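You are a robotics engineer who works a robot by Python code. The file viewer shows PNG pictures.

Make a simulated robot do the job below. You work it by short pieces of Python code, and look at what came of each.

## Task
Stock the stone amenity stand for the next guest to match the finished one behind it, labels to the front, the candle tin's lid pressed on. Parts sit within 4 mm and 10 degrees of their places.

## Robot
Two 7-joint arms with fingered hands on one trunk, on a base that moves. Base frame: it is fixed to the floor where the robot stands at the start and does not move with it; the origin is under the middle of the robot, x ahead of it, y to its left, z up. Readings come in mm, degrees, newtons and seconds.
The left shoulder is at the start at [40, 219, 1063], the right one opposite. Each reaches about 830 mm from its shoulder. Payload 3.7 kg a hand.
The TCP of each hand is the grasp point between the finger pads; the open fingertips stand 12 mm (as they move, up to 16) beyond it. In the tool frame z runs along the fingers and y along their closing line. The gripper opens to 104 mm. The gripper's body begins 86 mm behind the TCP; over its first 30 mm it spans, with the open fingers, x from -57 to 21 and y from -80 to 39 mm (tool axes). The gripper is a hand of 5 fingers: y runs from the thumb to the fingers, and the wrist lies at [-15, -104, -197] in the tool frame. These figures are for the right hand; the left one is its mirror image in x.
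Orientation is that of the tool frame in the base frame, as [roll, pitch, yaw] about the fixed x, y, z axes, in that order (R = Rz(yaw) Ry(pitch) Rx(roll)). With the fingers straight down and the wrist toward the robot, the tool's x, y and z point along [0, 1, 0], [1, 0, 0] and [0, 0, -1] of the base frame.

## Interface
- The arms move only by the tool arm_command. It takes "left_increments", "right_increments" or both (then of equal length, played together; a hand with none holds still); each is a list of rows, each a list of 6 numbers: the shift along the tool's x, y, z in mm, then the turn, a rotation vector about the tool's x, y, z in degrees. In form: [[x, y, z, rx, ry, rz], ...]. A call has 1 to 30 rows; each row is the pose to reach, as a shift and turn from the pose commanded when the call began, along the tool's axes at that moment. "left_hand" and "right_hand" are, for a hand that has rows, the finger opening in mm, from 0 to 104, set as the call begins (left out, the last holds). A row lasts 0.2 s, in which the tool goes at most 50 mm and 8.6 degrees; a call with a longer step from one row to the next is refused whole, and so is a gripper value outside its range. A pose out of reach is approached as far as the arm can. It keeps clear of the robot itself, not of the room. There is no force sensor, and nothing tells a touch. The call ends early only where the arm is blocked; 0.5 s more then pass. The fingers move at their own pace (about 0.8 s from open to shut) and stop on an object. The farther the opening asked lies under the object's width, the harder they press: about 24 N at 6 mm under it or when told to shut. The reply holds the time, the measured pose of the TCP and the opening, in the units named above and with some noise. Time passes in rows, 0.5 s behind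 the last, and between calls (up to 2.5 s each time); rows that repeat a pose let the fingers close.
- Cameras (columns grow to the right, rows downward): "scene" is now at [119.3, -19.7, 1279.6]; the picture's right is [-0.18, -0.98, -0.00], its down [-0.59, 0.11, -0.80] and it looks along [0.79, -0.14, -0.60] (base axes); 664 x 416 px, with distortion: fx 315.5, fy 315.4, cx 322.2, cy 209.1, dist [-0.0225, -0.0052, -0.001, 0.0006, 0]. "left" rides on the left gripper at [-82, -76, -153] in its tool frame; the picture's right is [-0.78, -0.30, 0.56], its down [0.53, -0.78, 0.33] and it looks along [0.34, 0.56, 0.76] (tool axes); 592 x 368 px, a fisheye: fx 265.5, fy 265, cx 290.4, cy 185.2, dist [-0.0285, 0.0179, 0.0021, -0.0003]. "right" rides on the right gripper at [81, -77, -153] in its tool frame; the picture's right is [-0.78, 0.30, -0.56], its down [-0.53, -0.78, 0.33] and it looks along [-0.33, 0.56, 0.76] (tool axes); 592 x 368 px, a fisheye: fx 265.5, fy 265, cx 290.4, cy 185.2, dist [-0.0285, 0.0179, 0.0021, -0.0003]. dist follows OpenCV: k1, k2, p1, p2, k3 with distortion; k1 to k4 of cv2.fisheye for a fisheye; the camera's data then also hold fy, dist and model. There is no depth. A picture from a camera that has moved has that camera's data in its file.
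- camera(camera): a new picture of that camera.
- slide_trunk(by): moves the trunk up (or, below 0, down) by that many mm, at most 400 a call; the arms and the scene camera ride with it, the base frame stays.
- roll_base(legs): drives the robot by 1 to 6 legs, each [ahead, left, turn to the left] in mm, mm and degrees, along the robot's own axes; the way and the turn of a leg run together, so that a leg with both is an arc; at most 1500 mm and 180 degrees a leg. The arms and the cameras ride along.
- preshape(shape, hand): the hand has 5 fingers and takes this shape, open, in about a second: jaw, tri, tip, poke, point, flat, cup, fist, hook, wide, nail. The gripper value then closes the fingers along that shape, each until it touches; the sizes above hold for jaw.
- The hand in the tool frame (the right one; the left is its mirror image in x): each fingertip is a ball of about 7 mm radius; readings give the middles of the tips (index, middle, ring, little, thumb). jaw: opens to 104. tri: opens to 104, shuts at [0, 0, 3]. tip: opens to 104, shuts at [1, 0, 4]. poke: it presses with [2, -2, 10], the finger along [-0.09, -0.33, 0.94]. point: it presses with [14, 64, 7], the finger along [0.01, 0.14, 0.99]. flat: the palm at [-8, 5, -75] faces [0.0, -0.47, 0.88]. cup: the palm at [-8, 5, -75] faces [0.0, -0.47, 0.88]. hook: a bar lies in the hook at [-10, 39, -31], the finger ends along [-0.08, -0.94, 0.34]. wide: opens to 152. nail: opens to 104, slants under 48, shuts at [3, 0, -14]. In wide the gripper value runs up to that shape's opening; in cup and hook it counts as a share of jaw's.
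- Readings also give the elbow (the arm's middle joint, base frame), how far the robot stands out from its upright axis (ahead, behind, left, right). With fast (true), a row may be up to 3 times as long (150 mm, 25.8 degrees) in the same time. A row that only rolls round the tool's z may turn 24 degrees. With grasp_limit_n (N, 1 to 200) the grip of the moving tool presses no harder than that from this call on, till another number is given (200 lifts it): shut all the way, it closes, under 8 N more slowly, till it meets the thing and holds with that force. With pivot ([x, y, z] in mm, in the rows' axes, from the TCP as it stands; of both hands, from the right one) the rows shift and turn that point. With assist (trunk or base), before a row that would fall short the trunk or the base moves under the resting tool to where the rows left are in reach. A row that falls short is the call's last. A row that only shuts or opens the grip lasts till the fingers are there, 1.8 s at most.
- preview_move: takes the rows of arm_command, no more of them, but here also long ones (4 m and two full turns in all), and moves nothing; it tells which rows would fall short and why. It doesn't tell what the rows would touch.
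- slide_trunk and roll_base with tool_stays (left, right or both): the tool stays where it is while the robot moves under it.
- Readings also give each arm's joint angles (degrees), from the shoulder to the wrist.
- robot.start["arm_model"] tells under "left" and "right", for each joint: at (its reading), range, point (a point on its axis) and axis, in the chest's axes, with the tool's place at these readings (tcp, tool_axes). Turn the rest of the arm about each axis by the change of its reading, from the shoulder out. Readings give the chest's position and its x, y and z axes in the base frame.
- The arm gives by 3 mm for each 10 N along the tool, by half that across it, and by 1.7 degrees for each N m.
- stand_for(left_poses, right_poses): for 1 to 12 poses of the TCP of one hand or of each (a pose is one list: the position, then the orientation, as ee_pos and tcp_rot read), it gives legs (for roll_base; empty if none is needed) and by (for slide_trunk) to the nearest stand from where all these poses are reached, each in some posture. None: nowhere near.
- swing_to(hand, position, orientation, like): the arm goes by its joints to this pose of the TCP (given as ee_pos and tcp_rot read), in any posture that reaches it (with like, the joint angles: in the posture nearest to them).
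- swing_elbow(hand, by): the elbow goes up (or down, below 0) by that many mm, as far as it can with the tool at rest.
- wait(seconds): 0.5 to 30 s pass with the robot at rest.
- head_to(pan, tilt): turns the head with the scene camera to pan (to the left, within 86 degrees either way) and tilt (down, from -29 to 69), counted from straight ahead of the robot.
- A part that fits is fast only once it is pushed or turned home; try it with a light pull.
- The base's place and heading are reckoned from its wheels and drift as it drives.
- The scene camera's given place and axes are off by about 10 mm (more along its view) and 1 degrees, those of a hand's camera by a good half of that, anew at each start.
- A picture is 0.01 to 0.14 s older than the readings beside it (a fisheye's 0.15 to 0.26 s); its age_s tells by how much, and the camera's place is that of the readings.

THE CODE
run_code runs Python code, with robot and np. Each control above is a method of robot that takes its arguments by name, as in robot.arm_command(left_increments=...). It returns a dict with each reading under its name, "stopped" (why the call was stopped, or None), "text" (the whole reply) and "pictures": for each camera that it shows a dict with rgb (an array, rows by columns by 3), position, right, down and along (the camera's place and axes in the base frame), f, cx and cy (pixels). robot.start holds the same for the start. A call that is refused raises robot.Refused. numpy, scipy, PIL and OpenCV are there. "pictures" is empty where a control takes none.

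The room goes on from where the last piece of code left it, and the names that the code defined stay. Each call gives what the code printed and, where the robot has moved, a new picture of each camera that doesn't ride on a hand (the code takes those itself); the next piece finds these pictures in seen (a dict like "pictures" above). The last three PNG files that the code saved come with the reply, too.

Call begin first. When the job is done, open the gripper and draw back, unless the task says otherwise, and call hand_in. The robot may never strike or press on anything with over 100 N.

Request:
begin()

```text
The code runs in /workdir/runs/start0.
t: 0.0
left_ee_pos: [585.0, 81.1, 961.0]
left_tcp_rot: [-179.9, 0.0, 90.0]
left_opening: 103.4
left_shape: jaw
left_fingertips: [[-6.4, 57.4, 3.1], [11.6, 58.7, 4.2], [28.0, 59.9, 0.1], [42.4, 57.8, -20.0], [-0.3, -58.7, 2.1]]
left_joint angles: [69.3, 11.3, -38.1, 88.5, 28.8, -107.2, 38.9]
left_elbow: [338.4, 268.1, 968.1]
right_ee_pos: [363.4, -332.8, 1034.6]
right_tcp_rot: [-179.9, 0.1, 90.0]
right_opening: 103.7
right_shape: jaw
right_fingertips: [[5.9, 58.1, 2.4], [-11.4, 58.7, 4.0], [-28.6, 58.9, -0.2], [-42.4, 56.8, -19.3], [-0.3, -58.7, 2.0]]
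right_joint angles: [13.5, 105.8, 17.0, 127.9, 97.2, -75.5, 42.5]
right_elbow: [35.8, -521.7, 1157.8]
trunk travel left (down, up): [-300.0, 171.0]
robot x, y, heading: [-2.6, -0.0, -0.1]
stands out: [660.0, 399.0, 340.0, 600.0]
chest position: [0.9, -1.8, 1062.0]
chest axes: [[1.0, 0.0, -0.0012], [0.0, 1.0, 0.0015], [0.0012, -0.0015, 1.0]]
head pan, tilt: [-10.3, 36.5]
at 0 s; pictures: scene
```

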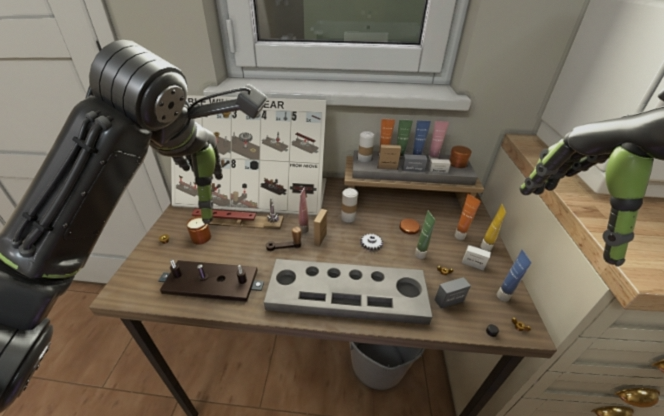

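```python
import numpy as np, cv2, json
from PIL import Image
print(robot.start.keys())
print(robot.start['arm_model'])
def save(p,name,s=2,crop=None):
    im=Image.fromarray(p['rgb'])
    if crop: im=im.crop(crop)
    im=im.resize((int(im.width*s),int(im.height*s)),Image.LANCZOS); im.save(name)
r=robot.camera(camera='scene'); P0=r['pictures']['scene']
print({k:v for k,v in P0.items() if k!='rgb'})
save(P0,'a.png',4,(240,90,580,350))
r=robot.camera(camera='left'); save(r['pictures']['left'],'b.png',2)
print({k:v for k,v in r['pictures']['left'].items() if k!='rgb'})
r=robot.camera(camera='right'); save(r['pictures']['right'],'c.png',2)
print(r)
```

```text
dict_keys(['stopped', 'text', 't', 'left_ee_pos', 'left_tcp_rot', 'left_opening', 'left_shape', 'left_fingertips', 'left_joint angles', 'left_elbow', 'right_ee_pos', 'right_tcp_rot', 'right_opening', 'right_shape', 'right_fingertips', 'right_joint angles', 'right_elbow', 'trunk travel left (down, up)', 'robot x, y, heading', 'stands out', 'chest position', 'chest axes', 'head pan, tilt', 'pictures', 'arm_model'])
{'left': {'at': [69.28, 11.29, -38.09, 88.47, 28.79, -107.24, 38.94], 'range': [[-66.0, 170.0], [-23.0, 147.0], [-147.0, 147.0], [2.0, 144.0], [-164.0, 164.0], [-115.0, 115.0], [-172.0, 172.0]], 'point': [[38.7, 152.2, 0.4], [38.7, 220.7, 0.3], [126.0, 239.3, -32.6], [337.6, 270.6, -95.6], [394.6, 218.7, -38.7], [477.3, 99.6, 97.7], [510.4, 99.5, 53.8]], 'axis': [[0.0, -1.0, 0.0015], [0.3527, 0.0014, 0.9357], [-0.9176, -0.1953, 0.3462], [-0.0734, -0.7727, -0.6305], [-0.415, 0.5985, -0.6852], [-0.5011, -0.779, -0.3769], [-0.6023, 0.0012, 0.7983]], 'slides': [False, False, False, False, False, False, False], 'tcp': [581.8, 84.2, -99.4], 'tool_axes': [[-0.0008, 1.0, -0.0021], [1.0, 0.0008, 0.0006], [0.0006, -0.0021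, -1.0]]}, 'right': {'at': [13.49, 105.81, 17.05, 127.91, 97.19, -75.51, 42.5], 'range': [[-66.0, 170.0], [-23.0, 147.0], [-147.0, 147.0], [2.0, 144.0], [-164.0, 164.0], [-115.0, 115.0], [-172.0, 172.0]], 'point': [[38.7, -149.0, 0.9], [38.7, -217.6, 1.0], [32.6, -309.1, 26.3], [35.7, -521.0, 95.4], [112.8, -473.9, 127.2], [256.2, -343.5, 172.9], [289.4, -343.6, 129.0]], 'axis': [[0.0, -1.0, 0.0015], [-0.9721, -0.0003, -0.2345], [-0.0639, -0.9618, 0.2663], [-0.5006, 0.2618, 0.8251], [0.7203, 0.6546, 0.2294], [0.539, -0.7364, 0.4089], [0.6029, -0.0016, -0.7978]], 'slides': [False, False, False, False, False, False, False], 'tcp': [361.0, -329.0, -24.2], 'tool_axes': [[-0.0001, 1.0, -0.0021], [1.0, 0.0001, 0.0014], [0.0014, -0.0021, -1.0]]}}
{'position': array([ 119.3,  -19.7, 1279.6]), 'right': array([-0.179 , -0.9838, -0.0012]), 'down': array([-0.5865,  0.1077, -0.8028]), 'along': array([ 0.7899, -0.143 , -0.5963]), 'f': 315.5, 'cx': 322.2, 'cy': 209.1, 'fy': 315.4, 'dist': array([-0.0225, -0.0052, -0.001 ,  0.0006,  0.    ]), 'model': 'radial', 'age_s': 0.052}
{'position': array([5.0780e+02, 4.0000e-01, 1.1138e+03]), 'right': array([-0.2962, -0.7753, -0.5579]), 'down': array([-0.7776,  0.5349, -0.3305]), 'along': array([ 0.5546,  0.3359, -0.7613]), 'f': 265.5, 'cx': 290.4, 'cy': 185.2, 'fy': 265.0, 'dist': array([-0.0285,  0.0179,  0.0021, -0.0003]), 'model': 'fisheye', 'age_s': 0.209}
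{'stopped': None, 'text': 'taken', 'taken': '', 'pictures': {'right': {'position': array([ 288.3, -250.5, 1189.5]), 'right': array([ 0.2949, -0.7772,  0.5559]), 'down': array([-0.7779, -0.5331, -0.3325]), 'along': array([ 0.5548, -0.3344, -0.7618]), 'f': 265.5, 'cx': 290.4, 'cy': 185.2, 'fy': 265.0, 'dist': array([-0.0285,  0.0179,  0.0021, -0.0003]), 'model': 'fisheye', 'age_s': 0.21, 'rgb': array([[[1, 1, 1],
        [1, 1, 0],
        [0, 0, 0],
        ...,
        [2, 2, 2],
        [0, 0, 0],
        [0, 0, 0]],

       [[0, 1, 1],
        [1, 1, 0],
        [1, 0, 0],
        ...,
        [1, 2, 1],
        [0, 1, 0],
        [0, 0, 0]],

       [[0, 1, 1],
        [0, 0, 0],
        [2, 1, 1],
        ...,
        [0, 0, 0],
        [1, 1, 1],
        [0, 0, 1]],

       ...,

       [[0, 0, 0],
        [0, 0, 0],
        [0, 0, 0],
        ...,
        [1, 2, 2],
        [1, 1, 1],
        [0, 0, 0]],

       [[0, 1, 1],
        [0, 0, 0],
        [0, 0, 0],
        ...,
        [0, 0, 0],
        [0, 0, 0],
        [0, 0, 0]],

       [[0, 1, 0],
        [0, 0, 0],
        [1, 0, 0],
        ...,
        [0, 0, 0],
        [1, 0, 1],
        [1, 0, 2]]], shape=(368, 592, 3), dtype=uint8)}}}
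at 0 s; pictures: a.png, b.png, c.png
```

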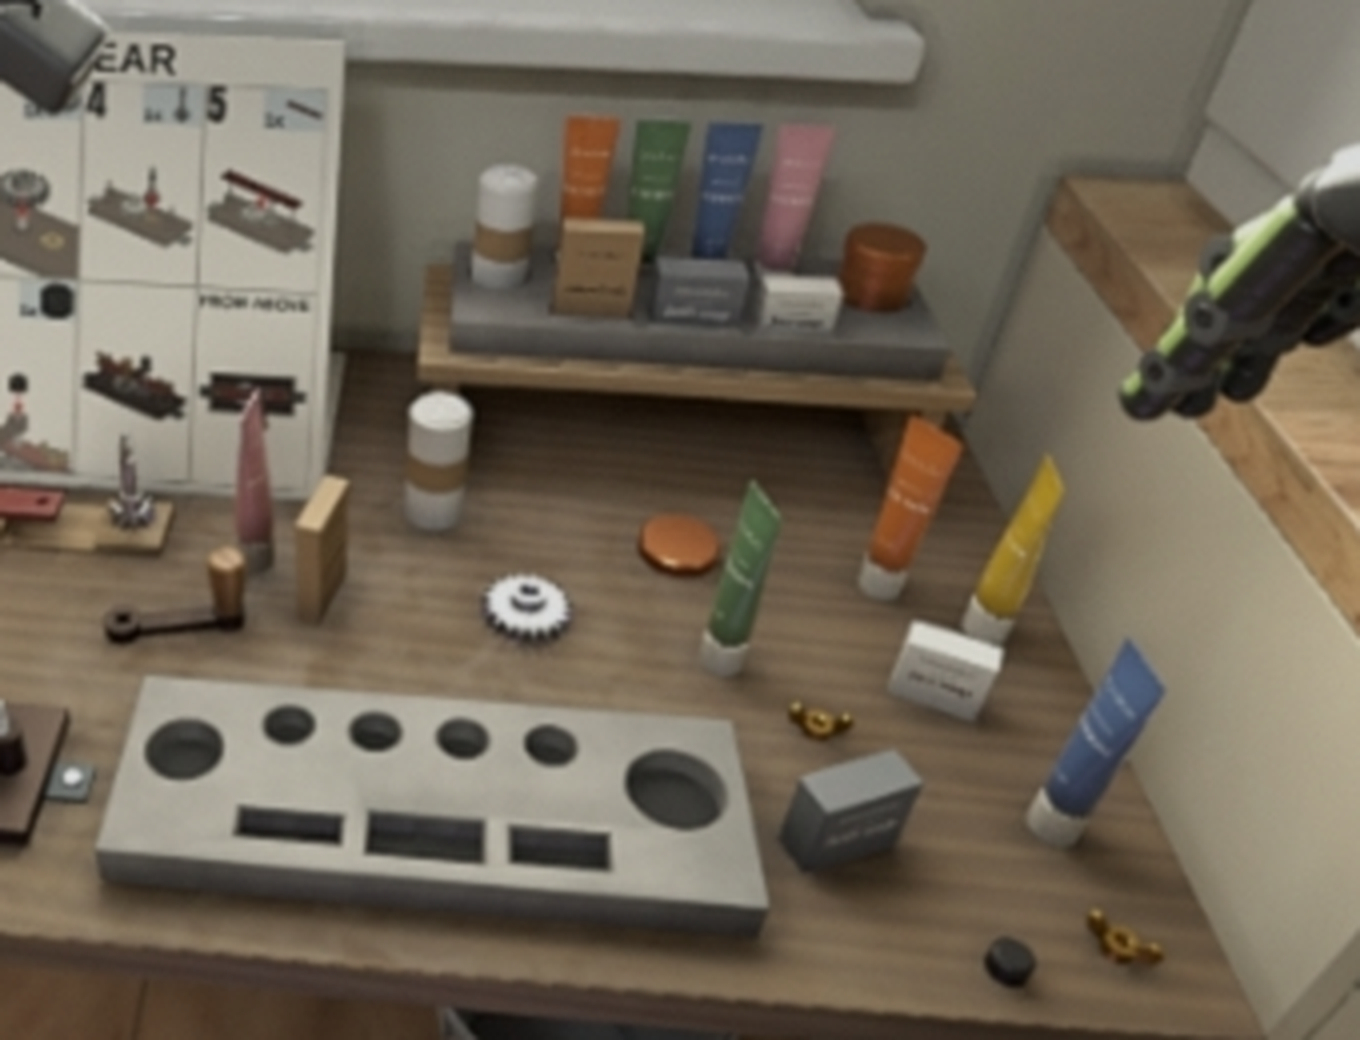

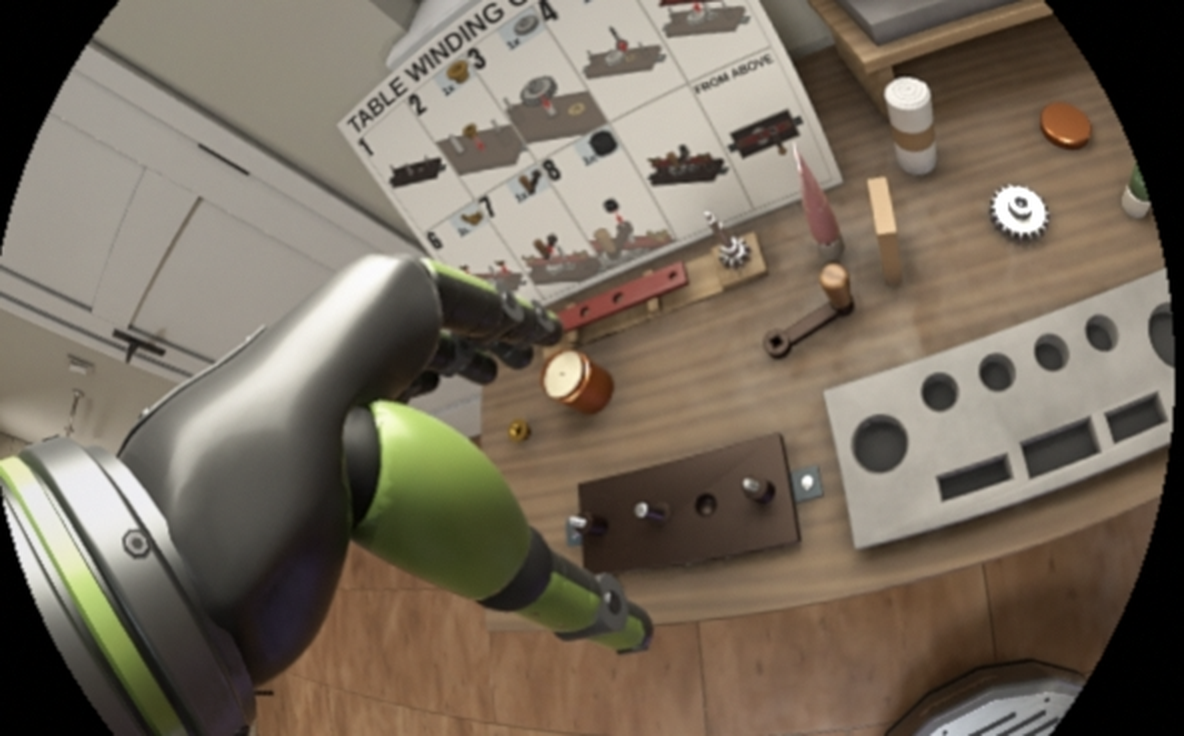

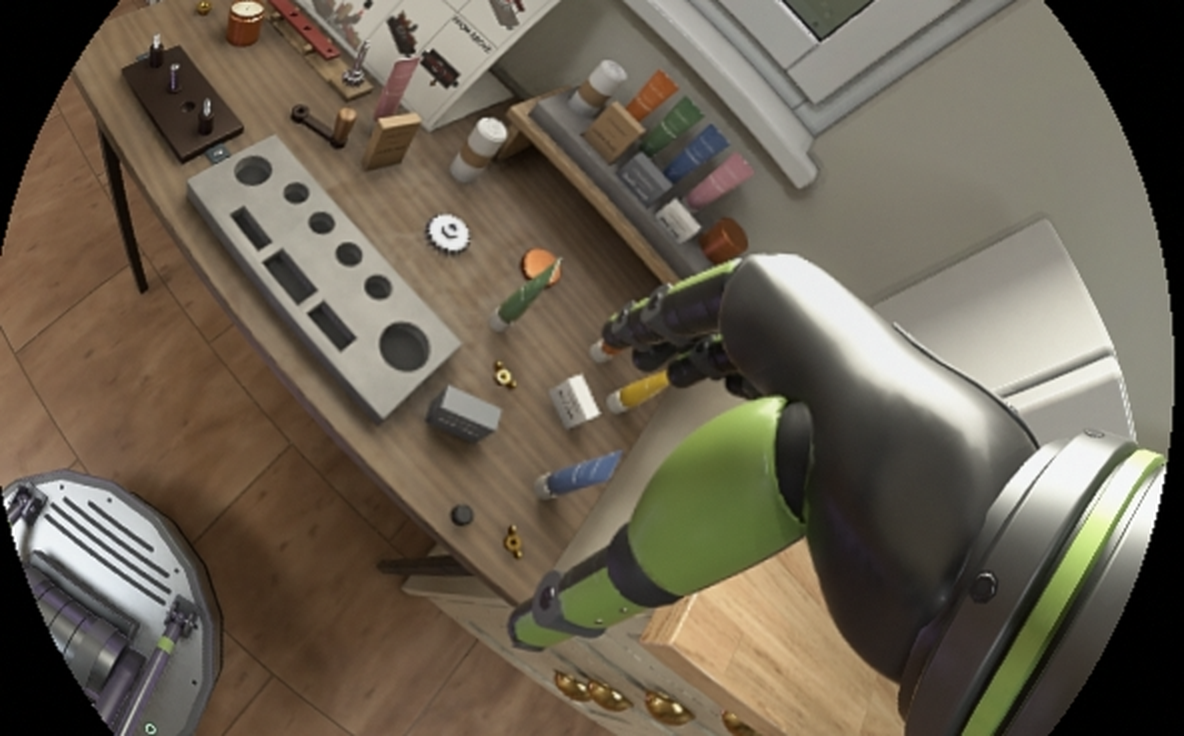

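```python
from scipy.spatial.transform import Rotation as Rot
from scipy.optimize import least_squares
np.set_printoptions(precision=1,suppress=True)
def cam(n): return robot.camera(camera=n)['pictures'][n]
def Rc(p): return np.array([p['right'],p['down'],p['along']],float).T
def K(p): return np.array([[p['f'],0,p['cx']],[0,p['fy'],p['cy']],[0,0,1.]])
def ray(p,uv):
    uv=np.array(uv,float).reshape(1,1,2)
    if p['model']=='fisheye':
        x=(uv[0,0,0]-p['cx'])/p['f']; y=(uv[0,0,1]-p['cy'])/p['fy']; td=np.hypot(x,y); k=p['dist']; t=td
        for i in range(20):
            t=td/(1+k[0]*t**2+k[1]*t**4+k[2]*t**6+k[3]*t**8)
        d=np.array([x/max(td,1e-9)*np.sin(t),y/max(td,1e-9)*np.sin(t),np.cos(t)])
    else:
        n=cv2.undistortPoints(uv,K(p),np.array(p['dist'],float))[0,0]; d=np.array([n[0],n[1],1.])
    d=Rc(p)@d
    return np.array(p['position'],float),d/np.linalg.norm(d)
def proj(p,X):
    X=np.atleast_2d(np.array(X,float)); c=(X-p['position'])@Rc(p)
    if p['model']=='fisheye':
        r=np.hypot(c[:,0],c[:,1]); t=np.arctan2(r,c[:,2]); k=p['dist']
        td=t*(1+k[0]*t**2+k[1]*t**4+k[2]*t**6+k[3]*t**8); s=td/np.maximum(r,1e-9)
        return np.stack([p['cx']+p['f']*c[:,0]*s,p['cy']+p['fy']*c[:,1]*s],1)
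    else:
        x=c[:,0]/c[:,2]; y=c[:,1]/c[:,2]; k1,k2,p1,p2,k3=p['dist']; r2=x*x+y*y; s=1+k1*r2+k2*r2**2+k3*r2**3
        xd=x*s+2*p1*x*y+p2*(r2+2*x*x); yd=y*s+p1*(r2+2*y*y)+2*p2*x*y
        return np.stack([p['cx']+p['f']*xd,p['cy']+p['fy']*yd],1)
def onz(p,uv,z):
    o,d=ray(p,uv); return o+d*(z-o[2])/d[2]
def tri(*obs):
    A=np.zeros((3,3));b=np.zeros(3);L=[]
    for p,uv in obs:
        o,d=ray(p,uv);M=np.eye(3)-np.outer(d,d);A+=M;b+=M@o;L.append((o,M))
    X=np.linalg.solve(A,b); return X,np.array([np.linalg.norm(M@(X-o)) for o,M in L])
S0=P0; L0=cam('left'); R0=cam('right')
s=lambda x,y:(240+x/4-0.375,90+y/4-0.375)
h=lambda x,y:(x/2-.25,y/2-.25)
for n,a,b,c in [('hole1',(184,748),(880,443),(252,170)),('t1',(289,723),(939,391),(296,192)),('t2',(375,731),(996,371),(321,222)),('t4',(551,745),(1101,332),(378,286)),('gear',(528,593),(1020,203),(451,229)),('lid',(680,541),(1066,123),(541,264)),('cornerBL',(145,678),(825,390),(274,136)),('cornerFL',(99,850),(858,546),(187,183)),('rolltop',(441,408),(908,92),(490,130))]:
    print(n,tri((S0,s(*a)),(L0,h(*b)),(R0,h(*c))), tri((L0,h(*b)),(R0,h(*c))))
```

```text
hole1 (array([586.9, -25.7, 748.1]), array([5. , 3.2, 4.5])) (array([587.3, -26. , 741.1]), array([2.3, 2.3]))
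t1 (array([593.6, -82.4, 749.8]), array([4.3, 4.4, 3.5])) (array([594.5, -82. , 742.4]), array([2.6, 2.6]))
t2 (array([ 580.6, -126.6,  749.3]), array([4. , 4.7, 2.2])) (array([ 581.5, -125.9,  743.1]), array([2.4, 2.4]))
t4 (array([ 554.4, -215.6,  750. ]), array([5.7, 6.1, 1.1])) (array([ 555.3, -213.6,  745.8]), array([3.1, 3.1]))
gear (array([ 673. , -241.2,  746.5]), array([8.4, 6.7, 3.1])) (array([ 675.6, -241. ,  736.7]), array([1.6, 1.6]))
lid (array([ 708.3, -352.6,  743.1]), array([11.2,  9.3,  2. ])) (array([ 710.6, -350.5,  735.3]), array([3.3, 3.3]))
cornerBL (array([642.2,  -9.9, 746.9]), array([7.7, 2.7, 6. ])) (array([643.6, -10.5, 737.4]), array([1., 1.]))
cornerFL (array([534.1,  21.7, 740.9]), array([5.1, 3.1, 4.7])) (array([533.4,  20.6, 736.8]), array([2.8, 2.8]))
rolltop (array([ 770.3, -207.7,  818.3]), array([13.7,  7.5,  8. ])) (array([ 775.9, -208.2,  804.2]), array([0.3, 0.3]))
at 0 s; pictures: none, as the robot has not moved
```

```python
import time, pickle
ST=dict(robot.start)
def upd(r):
    global ST
    for k,v in r.items():
        if k not in('pictures',): ST[k]=v
    return r
def RPY(a): return Rot.from_euler('xyz',a,degrees=True).as_matrix()
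def toRPY(R): return Rot.from_matrix(R).as_euler('xyz',degrees=True)
def meas(hand): return np.array(ST[hand+'_ee_pos'],float),RPY(ST[hand+'_tcp_rot'])
def Rz(a): return RPY([0,0,a])
def RV(v): return Rot.from_rotvec(np.array(v,float),degrees=True).as_matrix()
D0=np.array([[0,1,0],[1,0,0],[0,0,-1.]]).T
def DOWN(yaw,tilt=0,roll=0):
    # yaw: heading of tool y (thumb->fingers); tilt about tool x, roll about tool y
    return Rz(yaw)@D0@RV([tilt,0,0])@RV([0,roll,0])
CMD={h_:meas(h_) for h_ in('left','right')}
def rows_for(hand,wps,step=30,astep=7):
    p0,R0=CMD[hand]; rows=[]; pa,Ra=p0,R0; poses=[]
    for p,R in wps:
        p=np.array(p,float); rv=Rot.from_matrix(Ra.T@R).as_rotvec(degrees=True)
        n=max(1,int(np.ceil(np.linalg.norm(p-pa)/step)),int(np.ceil(np.linalg.norm(rv)/astep)))
        for i in range(1,n+1):
            poses.append((pa+(p-pa)*i/n,Ra@RV(rv*i/n)))
        pa,Ra=p,R
    return poses
def rel(c,poses):
    p0,R0=c
    return [[float(v) for v in np.r_[R0.T@(p-p0),Rot.from_matrix(R0.T@R).as_rotvec(degrees=True)]] for p,R in poses]
def prev(hand,wps):
    r=robot.preview_move(**{hand+'_increments':rel(CMD[hand],[(np.array(p,float),R) for p,R in wps])}); return r['text']
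print(prev('right',[([480,-250,900],DOWN(-16))]))
print(prev('right',[([480,-250,900],DOWN(-16)),([480,-250,780],DOWN(-16))]))
for n,a,c in [('counter back corner',(503,135),None)]: pass
for uv in [(92,307),(553,352),(170,206),(480,190)]:
    print(uv,onz(S0,uv,718))
print('counter near corner',tri((S0,(626,296)),(R0,h(643,643))))
print('sill',tri((S0,s(922,45)),(R0,h(816,172))))
print('shelf FL',tri((S0,s(418,362)),(R0,h(510,108)),(L0,h(862,66))))
for n,a,c in [('blue cap',(1055,822),(545,486)),('yellow cap',(986,620),(617,402)),('orange cap',(882,580),(600,350)),('green cap',(724,655),(499,322)),('green top',(766,500),(558,266)),('grey',(858,782),(471,405)),('white',(957,637),(585,397)),('pink top',(252,395),(408,58)),('tan top',(323,503),(398,121))]:
    print(n,tri((S0,s(*a)),(R0,h(*c))))
print('tin',tri((L0,h(566,374)),(R0,h(247,10))))
```

```text
every row is in reach
right fingertips at the last pose, as now bent (base frame): [[537.0, -258.0, 900.0], [533.0, -275.0, 899.0], [528.0, -291.0, 903.0], [522.0, -305.0, 922.0], [423.0, -232.0, 900.0]]
every row is in reach
right fingertips at the last pose, as now bent (base frame): [[537.0, -258.0, 780.0], [533.0, -275.0, 779.0], [528.0, -291.0, 783.0], [522.0, -305.0, 802.0], [423.0, -232.0, 780.0]]
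(92, 307) [606.5 391.9 718. ]
(553, 352) [ 342.1 -499.1  718. ]
(170, 206) [962.2 299.  718. ]
(480, 190) [ 872.7 -679.5  718. ]
counter near corner (array([ 328.2, -500.7,  904.5]), array([12.2, 12.2]))
sill (array([ 767.3, -480.5, 1042. ]), array([8.9, 8.9]))
shelf FL (array([ 827.3, -206.2,  816.9]), array([15.4,  6.7, 10.5]))
blue cap (array([ 458.3, -448.9,  761.9]), array([7.9, 7.9]))
yellow cap (array([ 564.7, -472.2,  796.4]), array([2.9, 2.9]))
orange cap (array([ 610.8, -436.7,  791.8]), array([2.2, 2.2]))
green cap (array([ 589.3, -334.5,  766.7]), array([0.5, 0.5]))
green top (array([ 585.9, -332.7,  882.5]), array([0.1, 0.1]))
grey (array([ 475.1, -342.2,  796.2]), array([5.9, 5.9]))
white (array([ 530.6, -424.3,  823.6]), array([2.6, 2.6]))
pink top (array([747.6, -89.2, 859. ]), array([11.8, 11.8]))
tan top (array([ 705.3, -124. ,  809.7]), array([7.6, 7.6]))
tin (array([779.9, 175.5, 751. ]), array([0.9, 0.9]))
at 0 s; pictures: scene
```

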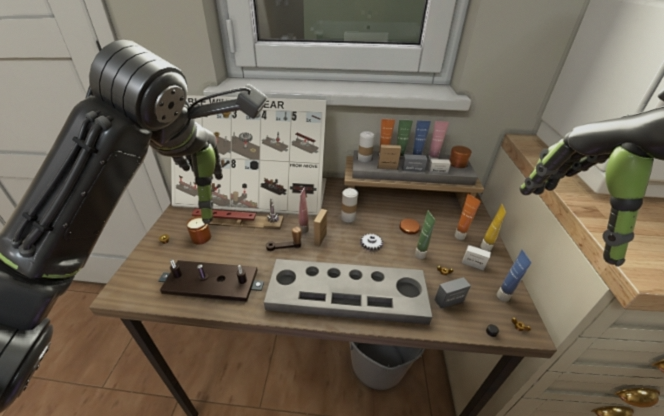

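```python
def go(hand,wps,grip=None,step=30,astep=7,hold=0,quiet=False,**kw):
    poses=rows_for(hand,wps,step,astep); poses+= [poses[-1]]*hold
    while poses:
        ch,poses=poses[:30],poses[30:]
        a={hand+'_increments':rel(CMD[hand],ch)}
        if grip is not None: a[hand+'_hand']=float(grip)
        r=upd(robot.arm_command(**a,**kw))
        CMD[hand]=ch[-1]
        pm,Rm=meas(hand); e=pm-ch[-1][0]; ea=Rot.from_matrix(ch[-1][1].T@Rm).magnitude()*57.3
        if r['stopped'] or np.linalg.norm(e)>8:
            print('STOP',r['stopped'],e,ea); print(r['text']); CMD[hand]=(pm,Rm); return False
    if not quiet: print(hand,'at',pm,toRPY(Rm),'err',e,round(ea,2),'open',ST[hand+'_opening'],'q',np.array(ST[hand+'_joint angles']))
    return True
VIEWS=[]
def snap(n,tag=''):
    p=cam(n); p['name']=n; p['tag']=tag; p['st']=dict(ST); VIEWS.append(p); p['id']=len(VIEWS)-1; return p
def mosaic(ps,name,cols=2,s=1.5):
    ims=[cv2.resize(p['rgb'] if isinstance(p,dict) else p,None,fx=s,fy=s,interpolation=cv2.INTER_CUBIC) for p in ps]
    H=max(i.shape[0] for i in ims);W=max(i.shape[1] for i in ims);rows=(len(ims)+cols-1)//cols
    M=np.zeros((H*rows,W*cols,3),np.uint8)
    for k,i in enumerate(ims): M[k//cols*H:k//cols*H+i.shape[0],k%cols*W:k%cols*W+i.shape[1]]=i
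    Image.fromarray(M).save(name)
snap('scene');snap('left');snap('right')
go('right',[([420,-330,1000],DOWN(-16))]); 
r=upd(robot.wait(seconds=0.5)); print(r['text'])
a=snap('right')
go('right',[([520,-330,980],DOWN(-16))]); upd(robot.wait(seconds=0.5)); b=snap('right')
save(a,'a.png');save(b,'b.png')
```

```text
right at [ 417.7 -328.7 1000.2] [179.8   0.   74. ] err [-2.3  1.3  0.2] 0.2 open 103.8 q [ -6.4 121.   20.2 125.1  88.  -63.5  66.7]
t: 1.8
left_ee_pos: [585.2, 81.3, 961.0]
left_tcp_rot: [-179.8, -0.1, 90.0]
left_opening: 103.4
left_shape: jaw
left_fingertips: [[-6.4, 57.4, 3.1], [11.6, 58.7, 4.2], [28.0, 59.9, 0.1], [42.4, 57.8, -20.0], [-0.3, -58.7, 2.1]]
left_joint angles: [69.3, 11.3, -38.1, 88.4, 28.8, -107.3, 38.9]
left_elbow: [338.4, 268.1, 968.1]
right_ee_pos: [418.0, -328.3, 999.9]
right_tcp_rot: [179.9, 0.0, 74.0]
right_opening: 103.8
right_shape: jaw
right_fingertips: [[5.9, 58.1, 2.4], [-11.4, 58.7, 4.0], [-28.6, 58.9, -0.2], [-42.4, 56.8, -19.3], [-0.3, -58.7, 2.0]]
right_joint angles: [-6.6, 121.1, 20.2, 125.0, 88.1, -63.5, 66.7]
right_elbow: [76.5, -488.1, 1224.9]
trunk travel left (down, up): [-300.0, 171.0]
robot x, y, heading: [-2.6, -0.0, -0.1]
stands out: [660.0, 398.0, 340.0, 568.0]
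chest position: [1.1, -1.6, 1062.0]
chest axes: [[1.0, 0.0, -0.0014], [0.0, 1.0, 0.0013], [0.0014, -0.0013, 1.0]]
head pan, tilt: [-10.3, 36.5]
right at [ 519.6 -325.8  983.8] [179.9   0.   74. ] err [-0.4  4.2  3.8] 0.1 open 103.8 q [-28.  133.   27.8 105.4  90.7 -52.4  63.4]
at 4 s; pictures: scene, a.png, b.png
```

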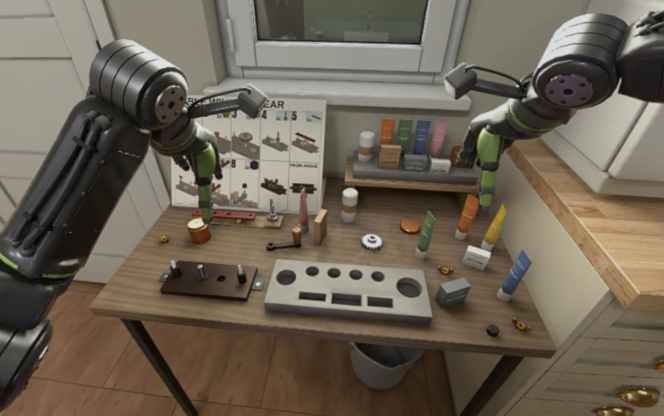

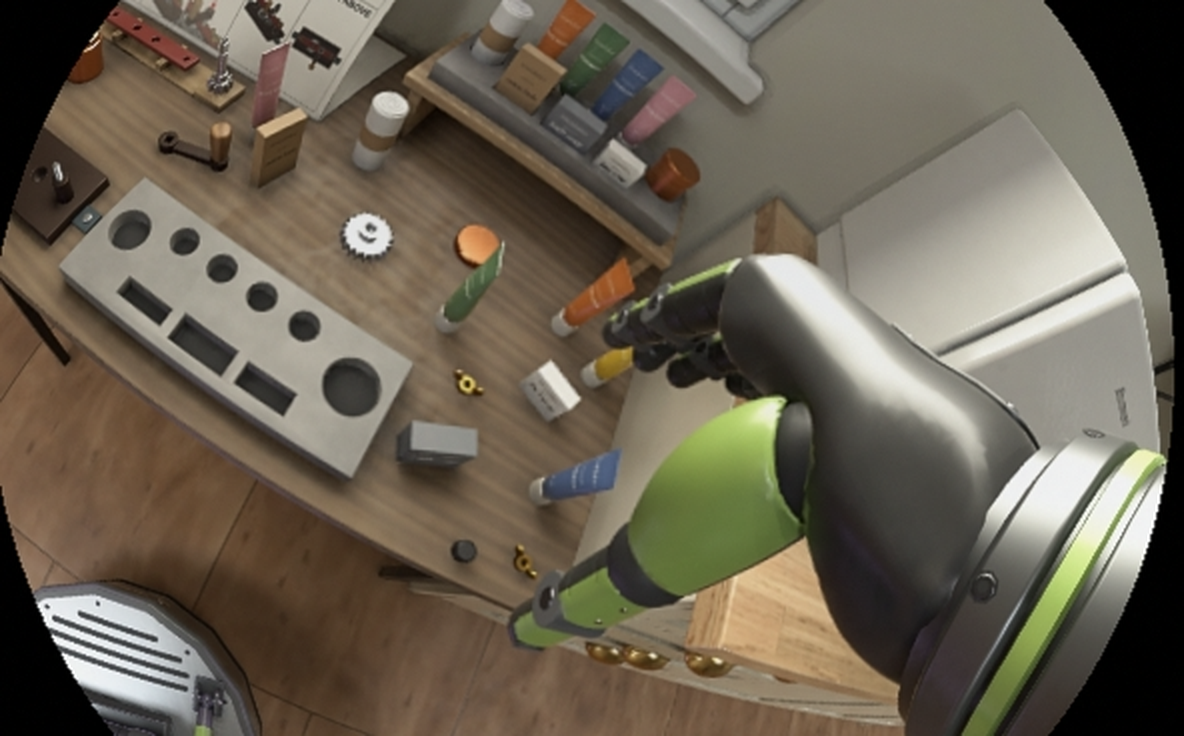

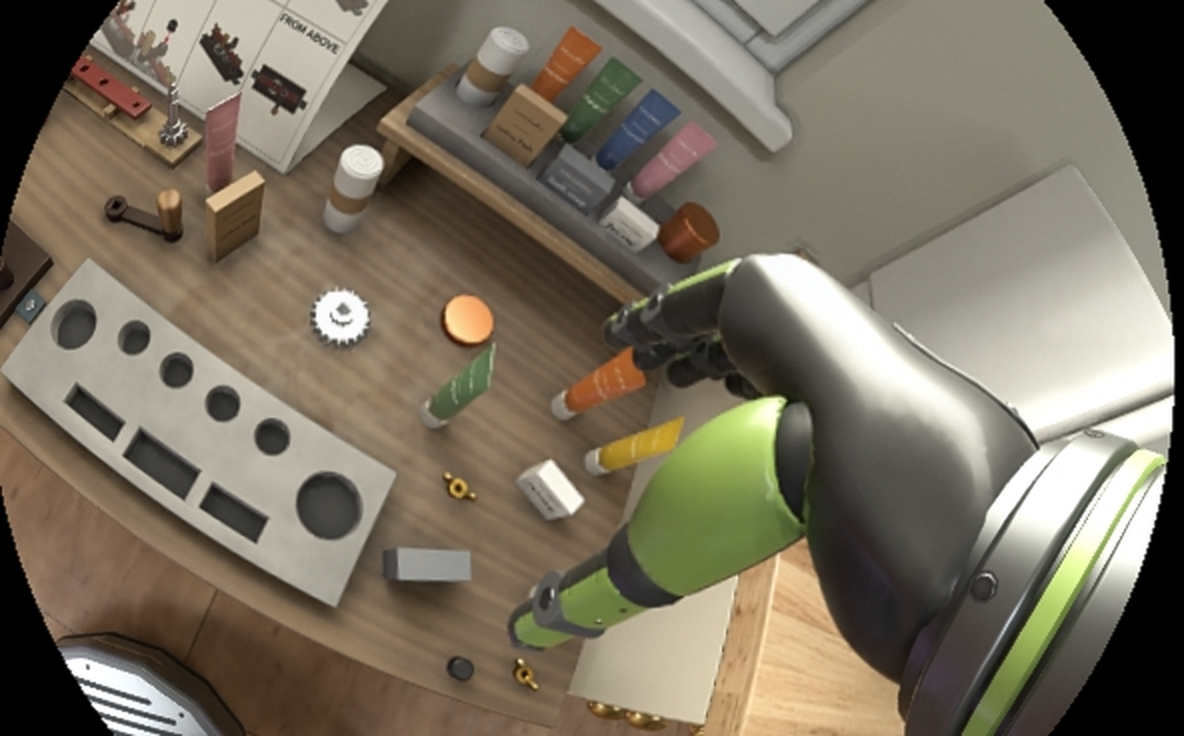

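```python
r=upd(robot.wait(seconds=0.5)); print(r['text']); print(CMD['right'][0])
AM=robot.start['arm_model']
def fk(hand,q,chest=None,full=False):
    m=AM[hand]; R=np.eye(3); t=np.zeros(3); pts=[]
    for i in range(7):
        a=np.array(m['axis'][i]); a=a/np.linalg.norm(a); p=np.array(m['point'][i]); pts.append(R@p+t)
        Ri=RV(a*(q[i]-m['at'][i])); t=R@(p-Ri@p)+t; R=R@Ri
    pos=R@np.array(m['tcp'])+t; Rt=R@np.array(m['tool_axes']).T
    C=np.array(ST['chest axes']).T; c=np.array(ST['chest position']) if chest is None else chest
    if full: return C@pos+c,C@Rt,np.array(pts)@C.T+c
    return C@pos+c,C@Rt
for h_ in('left','right'):
    p,R,pts=fk(h_,ST[h_+'_joint angles'],full=True); print(p,toRPY(R)); print(pts)
```

```text
t: 4.7
left_ee_pos: [585.3, 81.3, 961.0]
left_tcp_rot: [-179.8, -0.1, 90.0]
left_opening: 103.4
left_shape: jaw
left_fingertips: [[-6.4, 57.4, 3.1], [11.6, 58.7, 4.2], [28.0, 59.9, 0.1], [42.4, 57.8, -20.0], [-0.3, -58.7, 2.1]]
left_joint angles: [69.3, 11.3, -38.1, 88.5, 28.8, -107.4, 39.0]
left_elbow: [338.4, 268.1, 968.1]
right_ee_pos: [519.8, -325.9, 983.7]
right_tcp_rot: [179.9, 0.0, 74.0]
right_opening: 103.8
right_shape: jaw
right_fingertips: [[5.9, 58.1, 2.4], [-11.4, 58.7, 4.0], [-28.6, 58.9, -0.2], [-42.4, 56.8, -19.3], [-0.3, -58.7, 2.0]]
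right_joint angles: [-28.0, 133.0, 27.8, 105.4, 90.7, -52.4, 63.3]
right_elbow: [157.2, -441.9, 1250.4]
trunk travel left (down, up): [-300.0, 171.0]
robot x, y, heading: [-2.6, -0.0, -0.1]
stands out: [661.0, 398.0, 340.0, 525.0]
chest position: [2.0, -0.6, 1062.7]
chest axes: [[1.0, 0.0, -0.002], [0.0, 1.0, 0.0012], [0.002, -0.0012, 1.0]]
head pan, tilt: [-10.3, 36.5]
[ 520. -330.  980.]
[583.2  84.  962.2] [-179.8    0.    90.1]
[[  40.7  151.6 1063.2]
 [  40.7  220.1 1063.2]
 [ 127.9  238.8 1030.2]
 [ 339.4  270.2  966.9]
 [ 396.5  218.2 1023.6]
 [ 479.3   98.9 1159.7]
 [ 512.3   98.9 1115.7]]
[ 518.3 -324.1  986.9] [179.8   0.   74. ]
[[  40.7 -149.6 1063.3]
 [  40.7 -218.2 1063.4]
 [  71.2 -287.8 1120.6]
 [ 161.2 -443.7 1252. ]
 [ 249.4 -409.3 1237.6]
 [ 413.1 -309.5 1183.7]
 [ 445.1 -318.7 1139.9]]
at 5 s; pictures: scene
```

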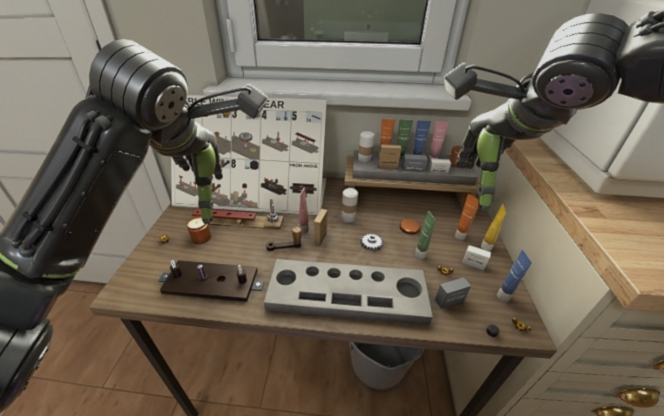

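```python
r=upd(robot.swing_elbow(hand='right',by=-120)); print(r['stopped'],meas('right')[0]-CMD['right'][0],ST['right_joint angles'],ST['right_elbow'],ST['chest position'])
upd(robot.wait(seconds=0.5)); a=snap('right')
go('right',[([520,-250,960],DOWN(-16))]); upd(robot.wait(seconds=0.5)); b=snap('right'); print(ST['right_elbow'],ST['chest position'])
go('right',[([450,-200,960],DOWN(10))]); upd(robot.wait(seconds=0.5)); c=snap('right'); print(ST['right_elbow'],ST['chest position'])
mosaic([a,b,c],'a.png')
```

```text
None [-0.4  4.   3.5] [-63.9, 117.2, 79.3, 105.6, 73.1, -79.4, 59.3] [189.6, -490.6, 1131.7] [1.7, -1.5, 1064.0]
right at [ 519.5 -248.5  963.7] [179.9  -0.2  73.9] err [-0.5  1.5  3.7] 0.25 open 103.8 q [-52.2 129.8  60.8 109.4  76.3 -71.9  75.7]
[216.0, -450.3, 1185.6] [3.5, -0.8, 1060.3]
right at [ 450.  -197.9  962.4] [179.7   0.  100.2] err [0.  2.1 2.4] 0.36 open 103.8 q [-46.2 123.8  58.8 124.2  80.7 -61.2  59.9]
[185.4, -473.4, 1188.3] [1.3, -1.4, 1063.2]
at 10 s; pictures: scene, a.png
```

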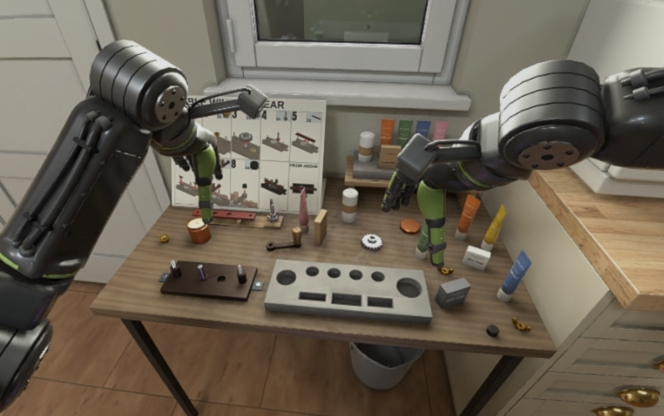

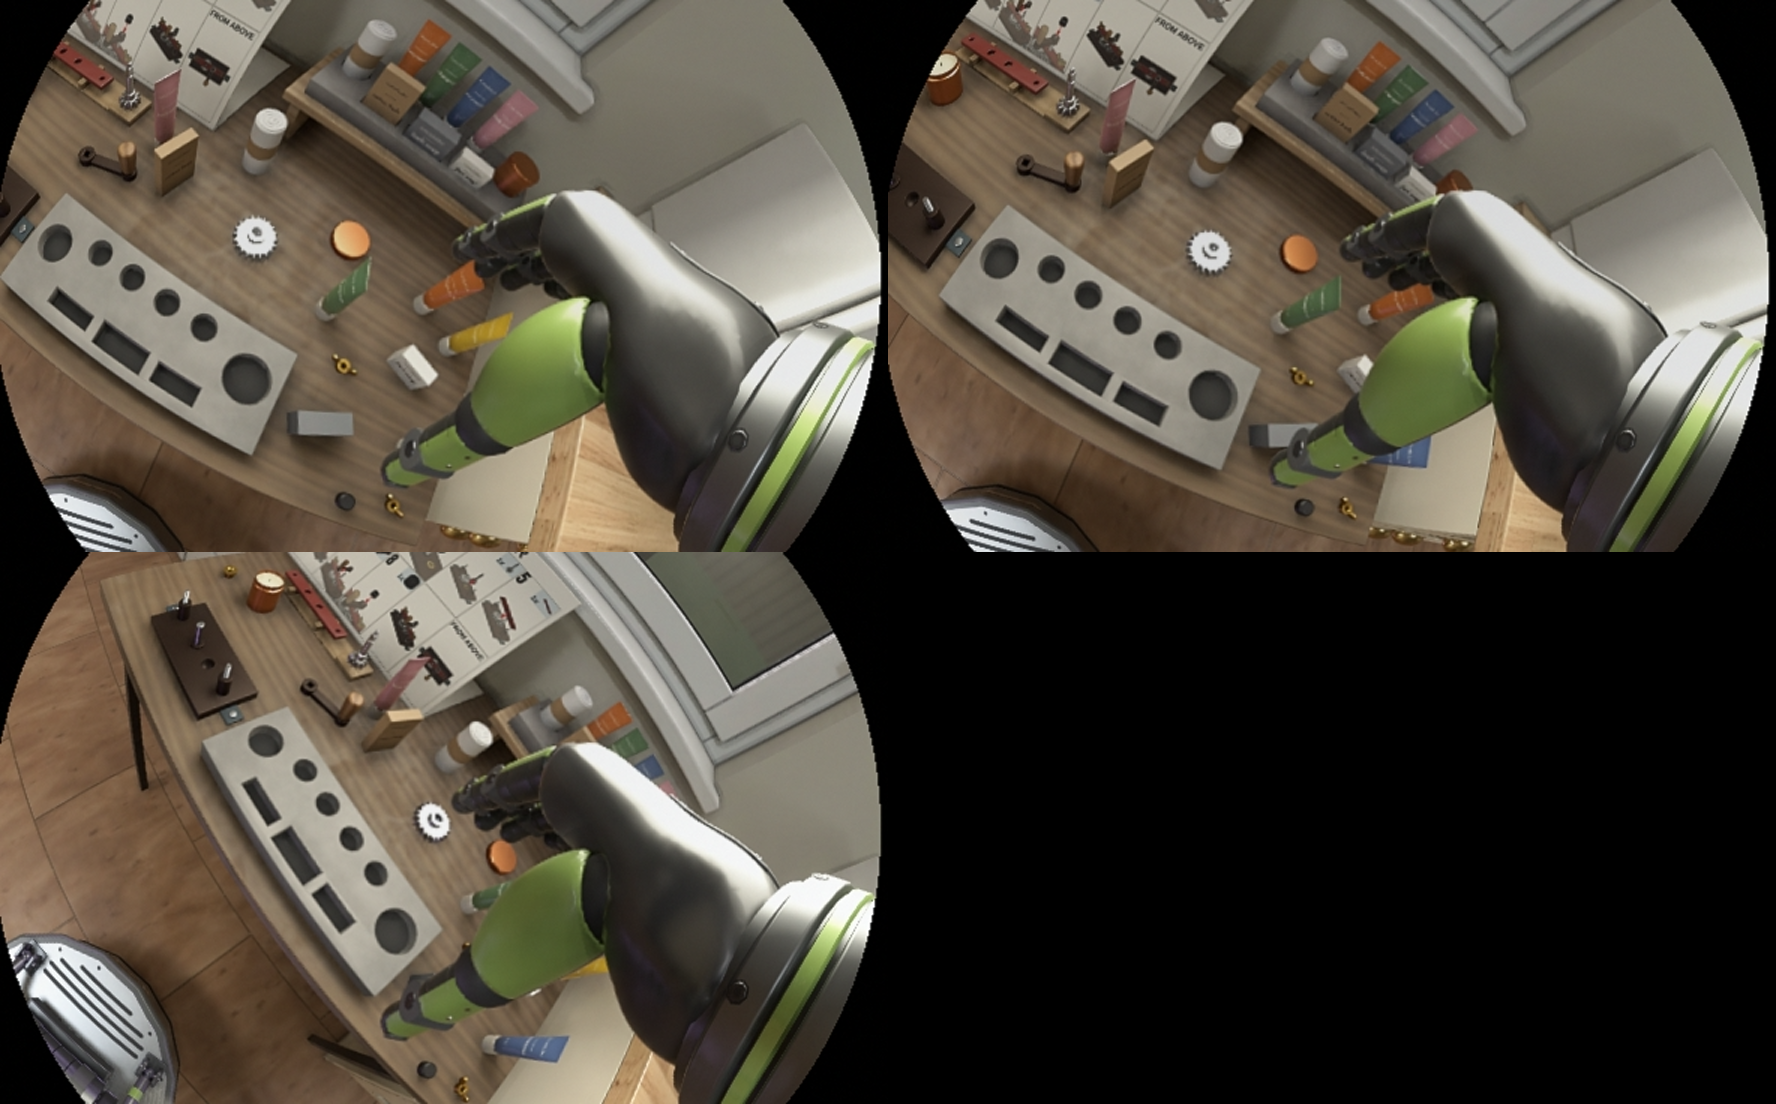

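```python
for v,c in zip(VIEWS[2:],[(np.array(robot.start['right_ee_pos']),RPY(robot.start['right_tcp_rot'])),([420,-330,1000],DOWN(-16)),([520,-330,980],DOWN(-16)),([520,-330,980],DOWN(-16)),([520,-250,960],DOWN(-16)),([450,-200,960],DOWN(10))]): v['cmd']=(np.array(c[0],float),c[1])
VIEWS[1]['cmd']=CMD['left']
def snap(n,tag='',w=0.5):
    if w: upd(robot.wait(seconds=w))
    p=cam(n); p['name']=n; p['tag']=tag; p['st']=dict(ST); p['cmd']=CMD.get(n); VIEWS.append(p); p['id']=len(VIEWS)-1; return p
out=[]
for p,R in [([450,-200,900],DOWN(-16)),([480,-170,860],DOWN(-40)),([520,-200,930],DOWN(-55)),([600,-230,950],DOWN(-16)),([600,-330,960],DOWN(15)),([500,-400,970],DOWN(25))]:
    t=prev('right',[(p,R)])
    if not t.startswith('every'): print(p,t); continue
    if not go('right',[(p,R)]): break
    out.append(snap('right')); print(ST['right_elbow'],ST['chest position'],ST['left_ee_pos'])
mosaic(out,'a.png')
```

```text
right at [ 447.4 -199.   902.8] [179.7  -0.3  74. ] err [-2.6  1.   2.8] 0.42 open 103.8 q [-53.2 133.1  55.2 128.   66.8 -72.8  99.7]
[233.2, -441.3, 1189.3] [3.6, -0.5, 1063.8] [585.3, 81.5, 960.9]
[480, -170, 860] right hand would fall short: row 1 (row 1: joint 1, 2 at its end (1 is at the shoulder); short by 5.0 mm and 2.0 degrees; another posture of the arm reaches the last pose; with assist the robot looks for a place from which the rows are in reach)
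right fingertips at the last pose, as now bent (base frame): [[528.0, -200.0, 860.0], [517.0, -214.0, 859.0], [507.0, -227.0, 863.0], [495.0, -237.0, 882.0], [434.0, -130.0, 861.0]]
[520, -200, 930] right hand would fall short: row 1 (row 1: joint 1, 2 at its end (1 is at the shoulder); short by 3.0 mm and 2.0 degrees; another posture of the arm reaches the last pose; with assist the robot looks for a place from which the rows are in reach)
right fingertips at the last pose, as now bent (base frame): [[557.0, -242.0, 930.0], [544.0, -252.0, 929.0], [530.0, -262.0, 933.0], [517.0, -269.0, 952.0], [485.0, -149.0, 931.0]]
right at [ 602.  -227.   952.3] [179.9  -0.1  74. ] err [2.  3.  2.3] 0.14 open 103.8 q [-57.6 143.2  57.6  89.4  80.6 -63.2  70.6]
[267.8, -394.0, 1194.0] [3.1, -1.3, 1062.5] [585.3, 81.6, 960.9]
right at [ 601.  -327.8  962.5] [179.4  -0.2 105.1] err [1.  2.2 2.5] 0.64 open 103.8 q [-54.7 128.8  52.7  79.8 108.  -48.5   7.5]
[220.5, -458.7, 1174.9] [2.2, -1.9, 1060.7] [585.3, 81.2, 961.0]
right at [ 500.6 -395.2  973.5] [179.7  -0.1 114.9] err [0.6 4.8 3.5] 0.33 open 103.8 q [-43.5 107.8  52.3  92.5 109.1 -59.8  -9.6]
[125.2, -514.5, 1135.5] [1.9, -1.2, 1062.1] [585.2, 81.3, 961.0]
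at 18 s; pictures: scene, a.png
```

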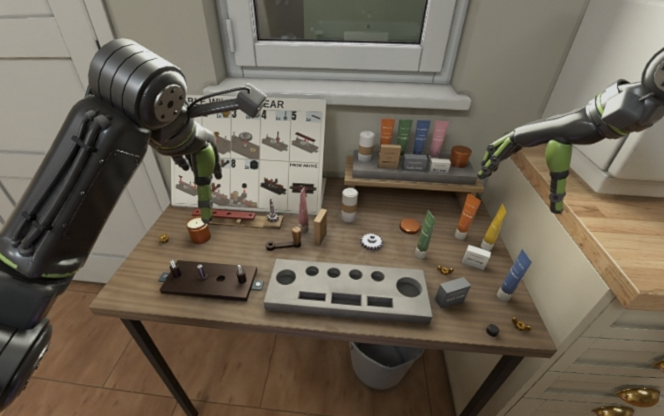

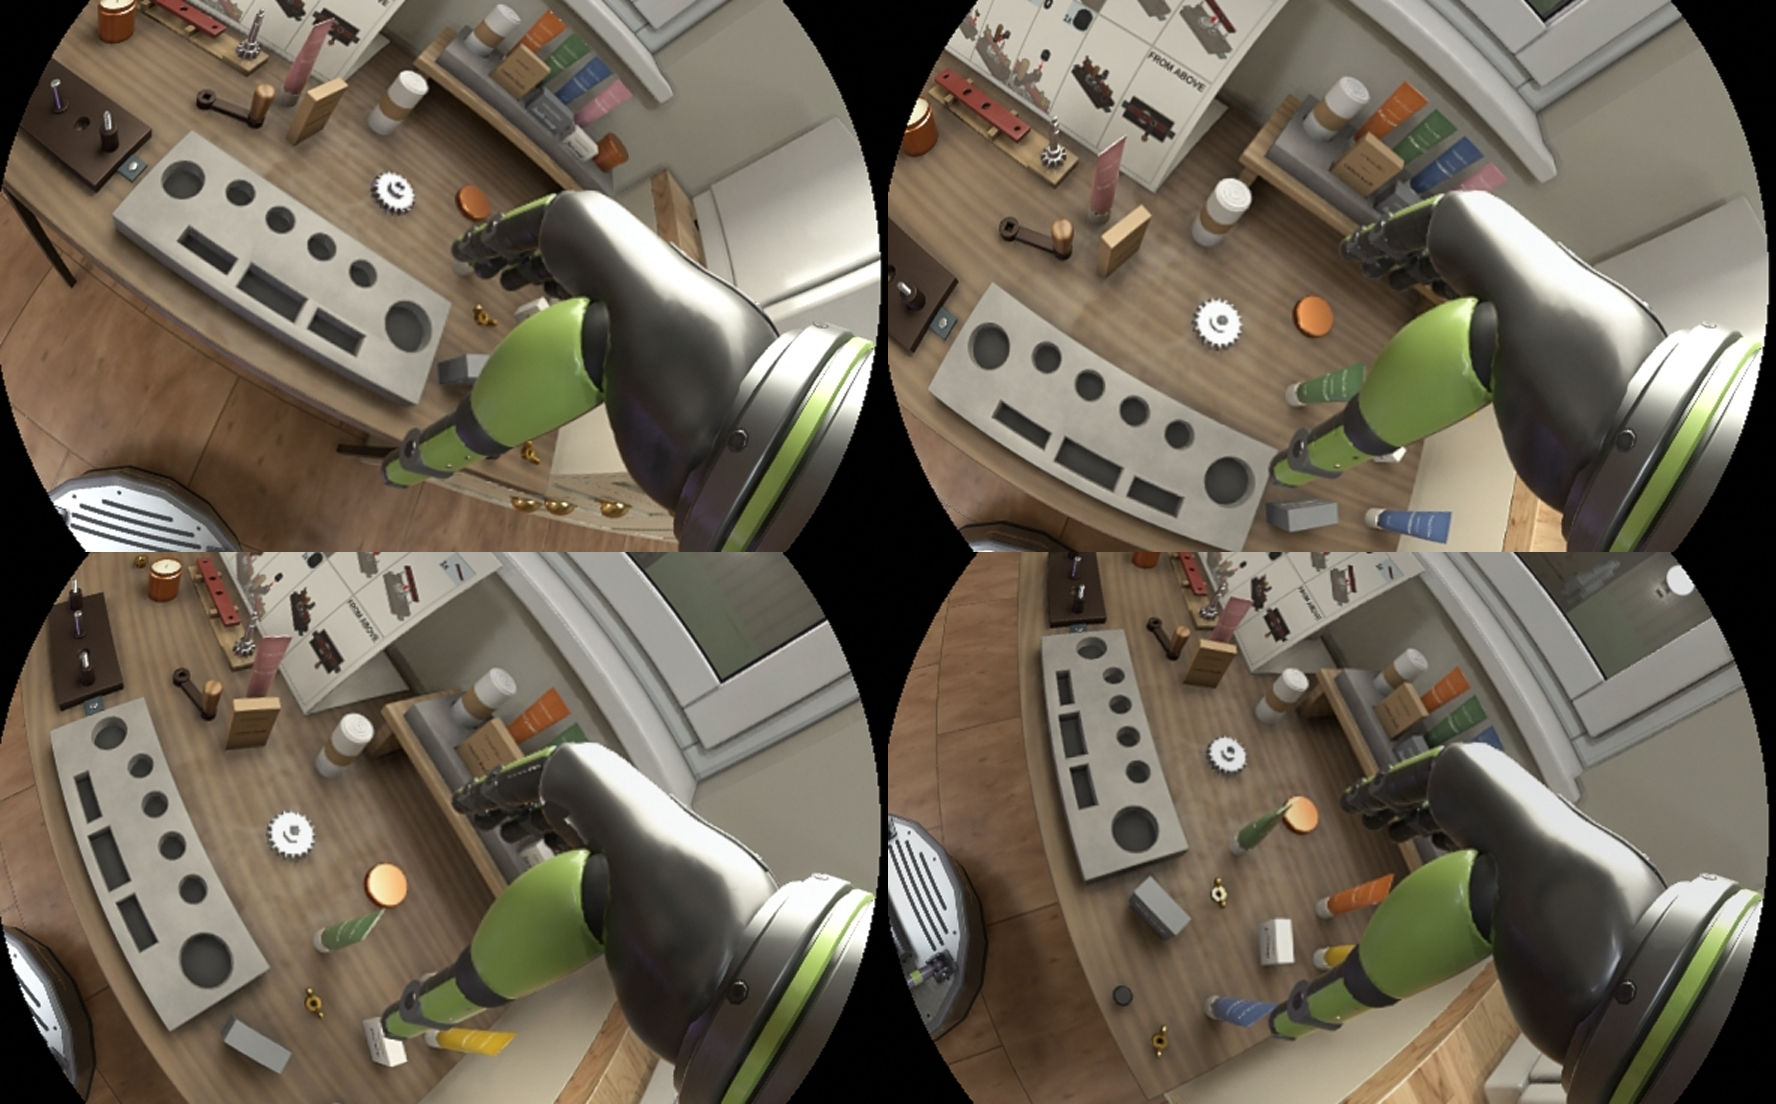

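```python
def rect(p,c,yaw,z,w=400,hh=200,s=3):
    u,v=np.meshgrid((np.arange(int(w*s))-w*s/2)/s,(np.arange(int(hh*s))-hh*s/2)/s)
    e1=Rz(yaw)@[1,0,0]; e2=Rz(yaw)@[0,1,0]
    X=np.array([c[0],c[1],z])+(-u[...,None])*e2+(-v[...,None])*e1
    uv=proj(p,X.reshape(-1,3)).reshape(u.shape+(2,)).astype(np.float32)
    return cv2.remap(p['rgb'],uv[...,0],uv[...,1],cv2.INTER_CUBIC)
print([(v['id'],v['name']) for v in VIEWS])
mosaic([rect(VIEWS[i],(550,-157),-16.5,745,s=2,hh=160) for i in (2,3,4,6,7,8,9,10,11,1)],'a.png',2,1)
```

```text
[(0, 'scene'), (1, 'left'), (2, 'right'), (3, 'right'), (4, 'right'), (5, 'right'), (6, 'right'), (7, 'right'), (8, 'right'), (9, 'right'), (10, 'right'), (11, 'right')]
at 18 s; pictures: a.png
```

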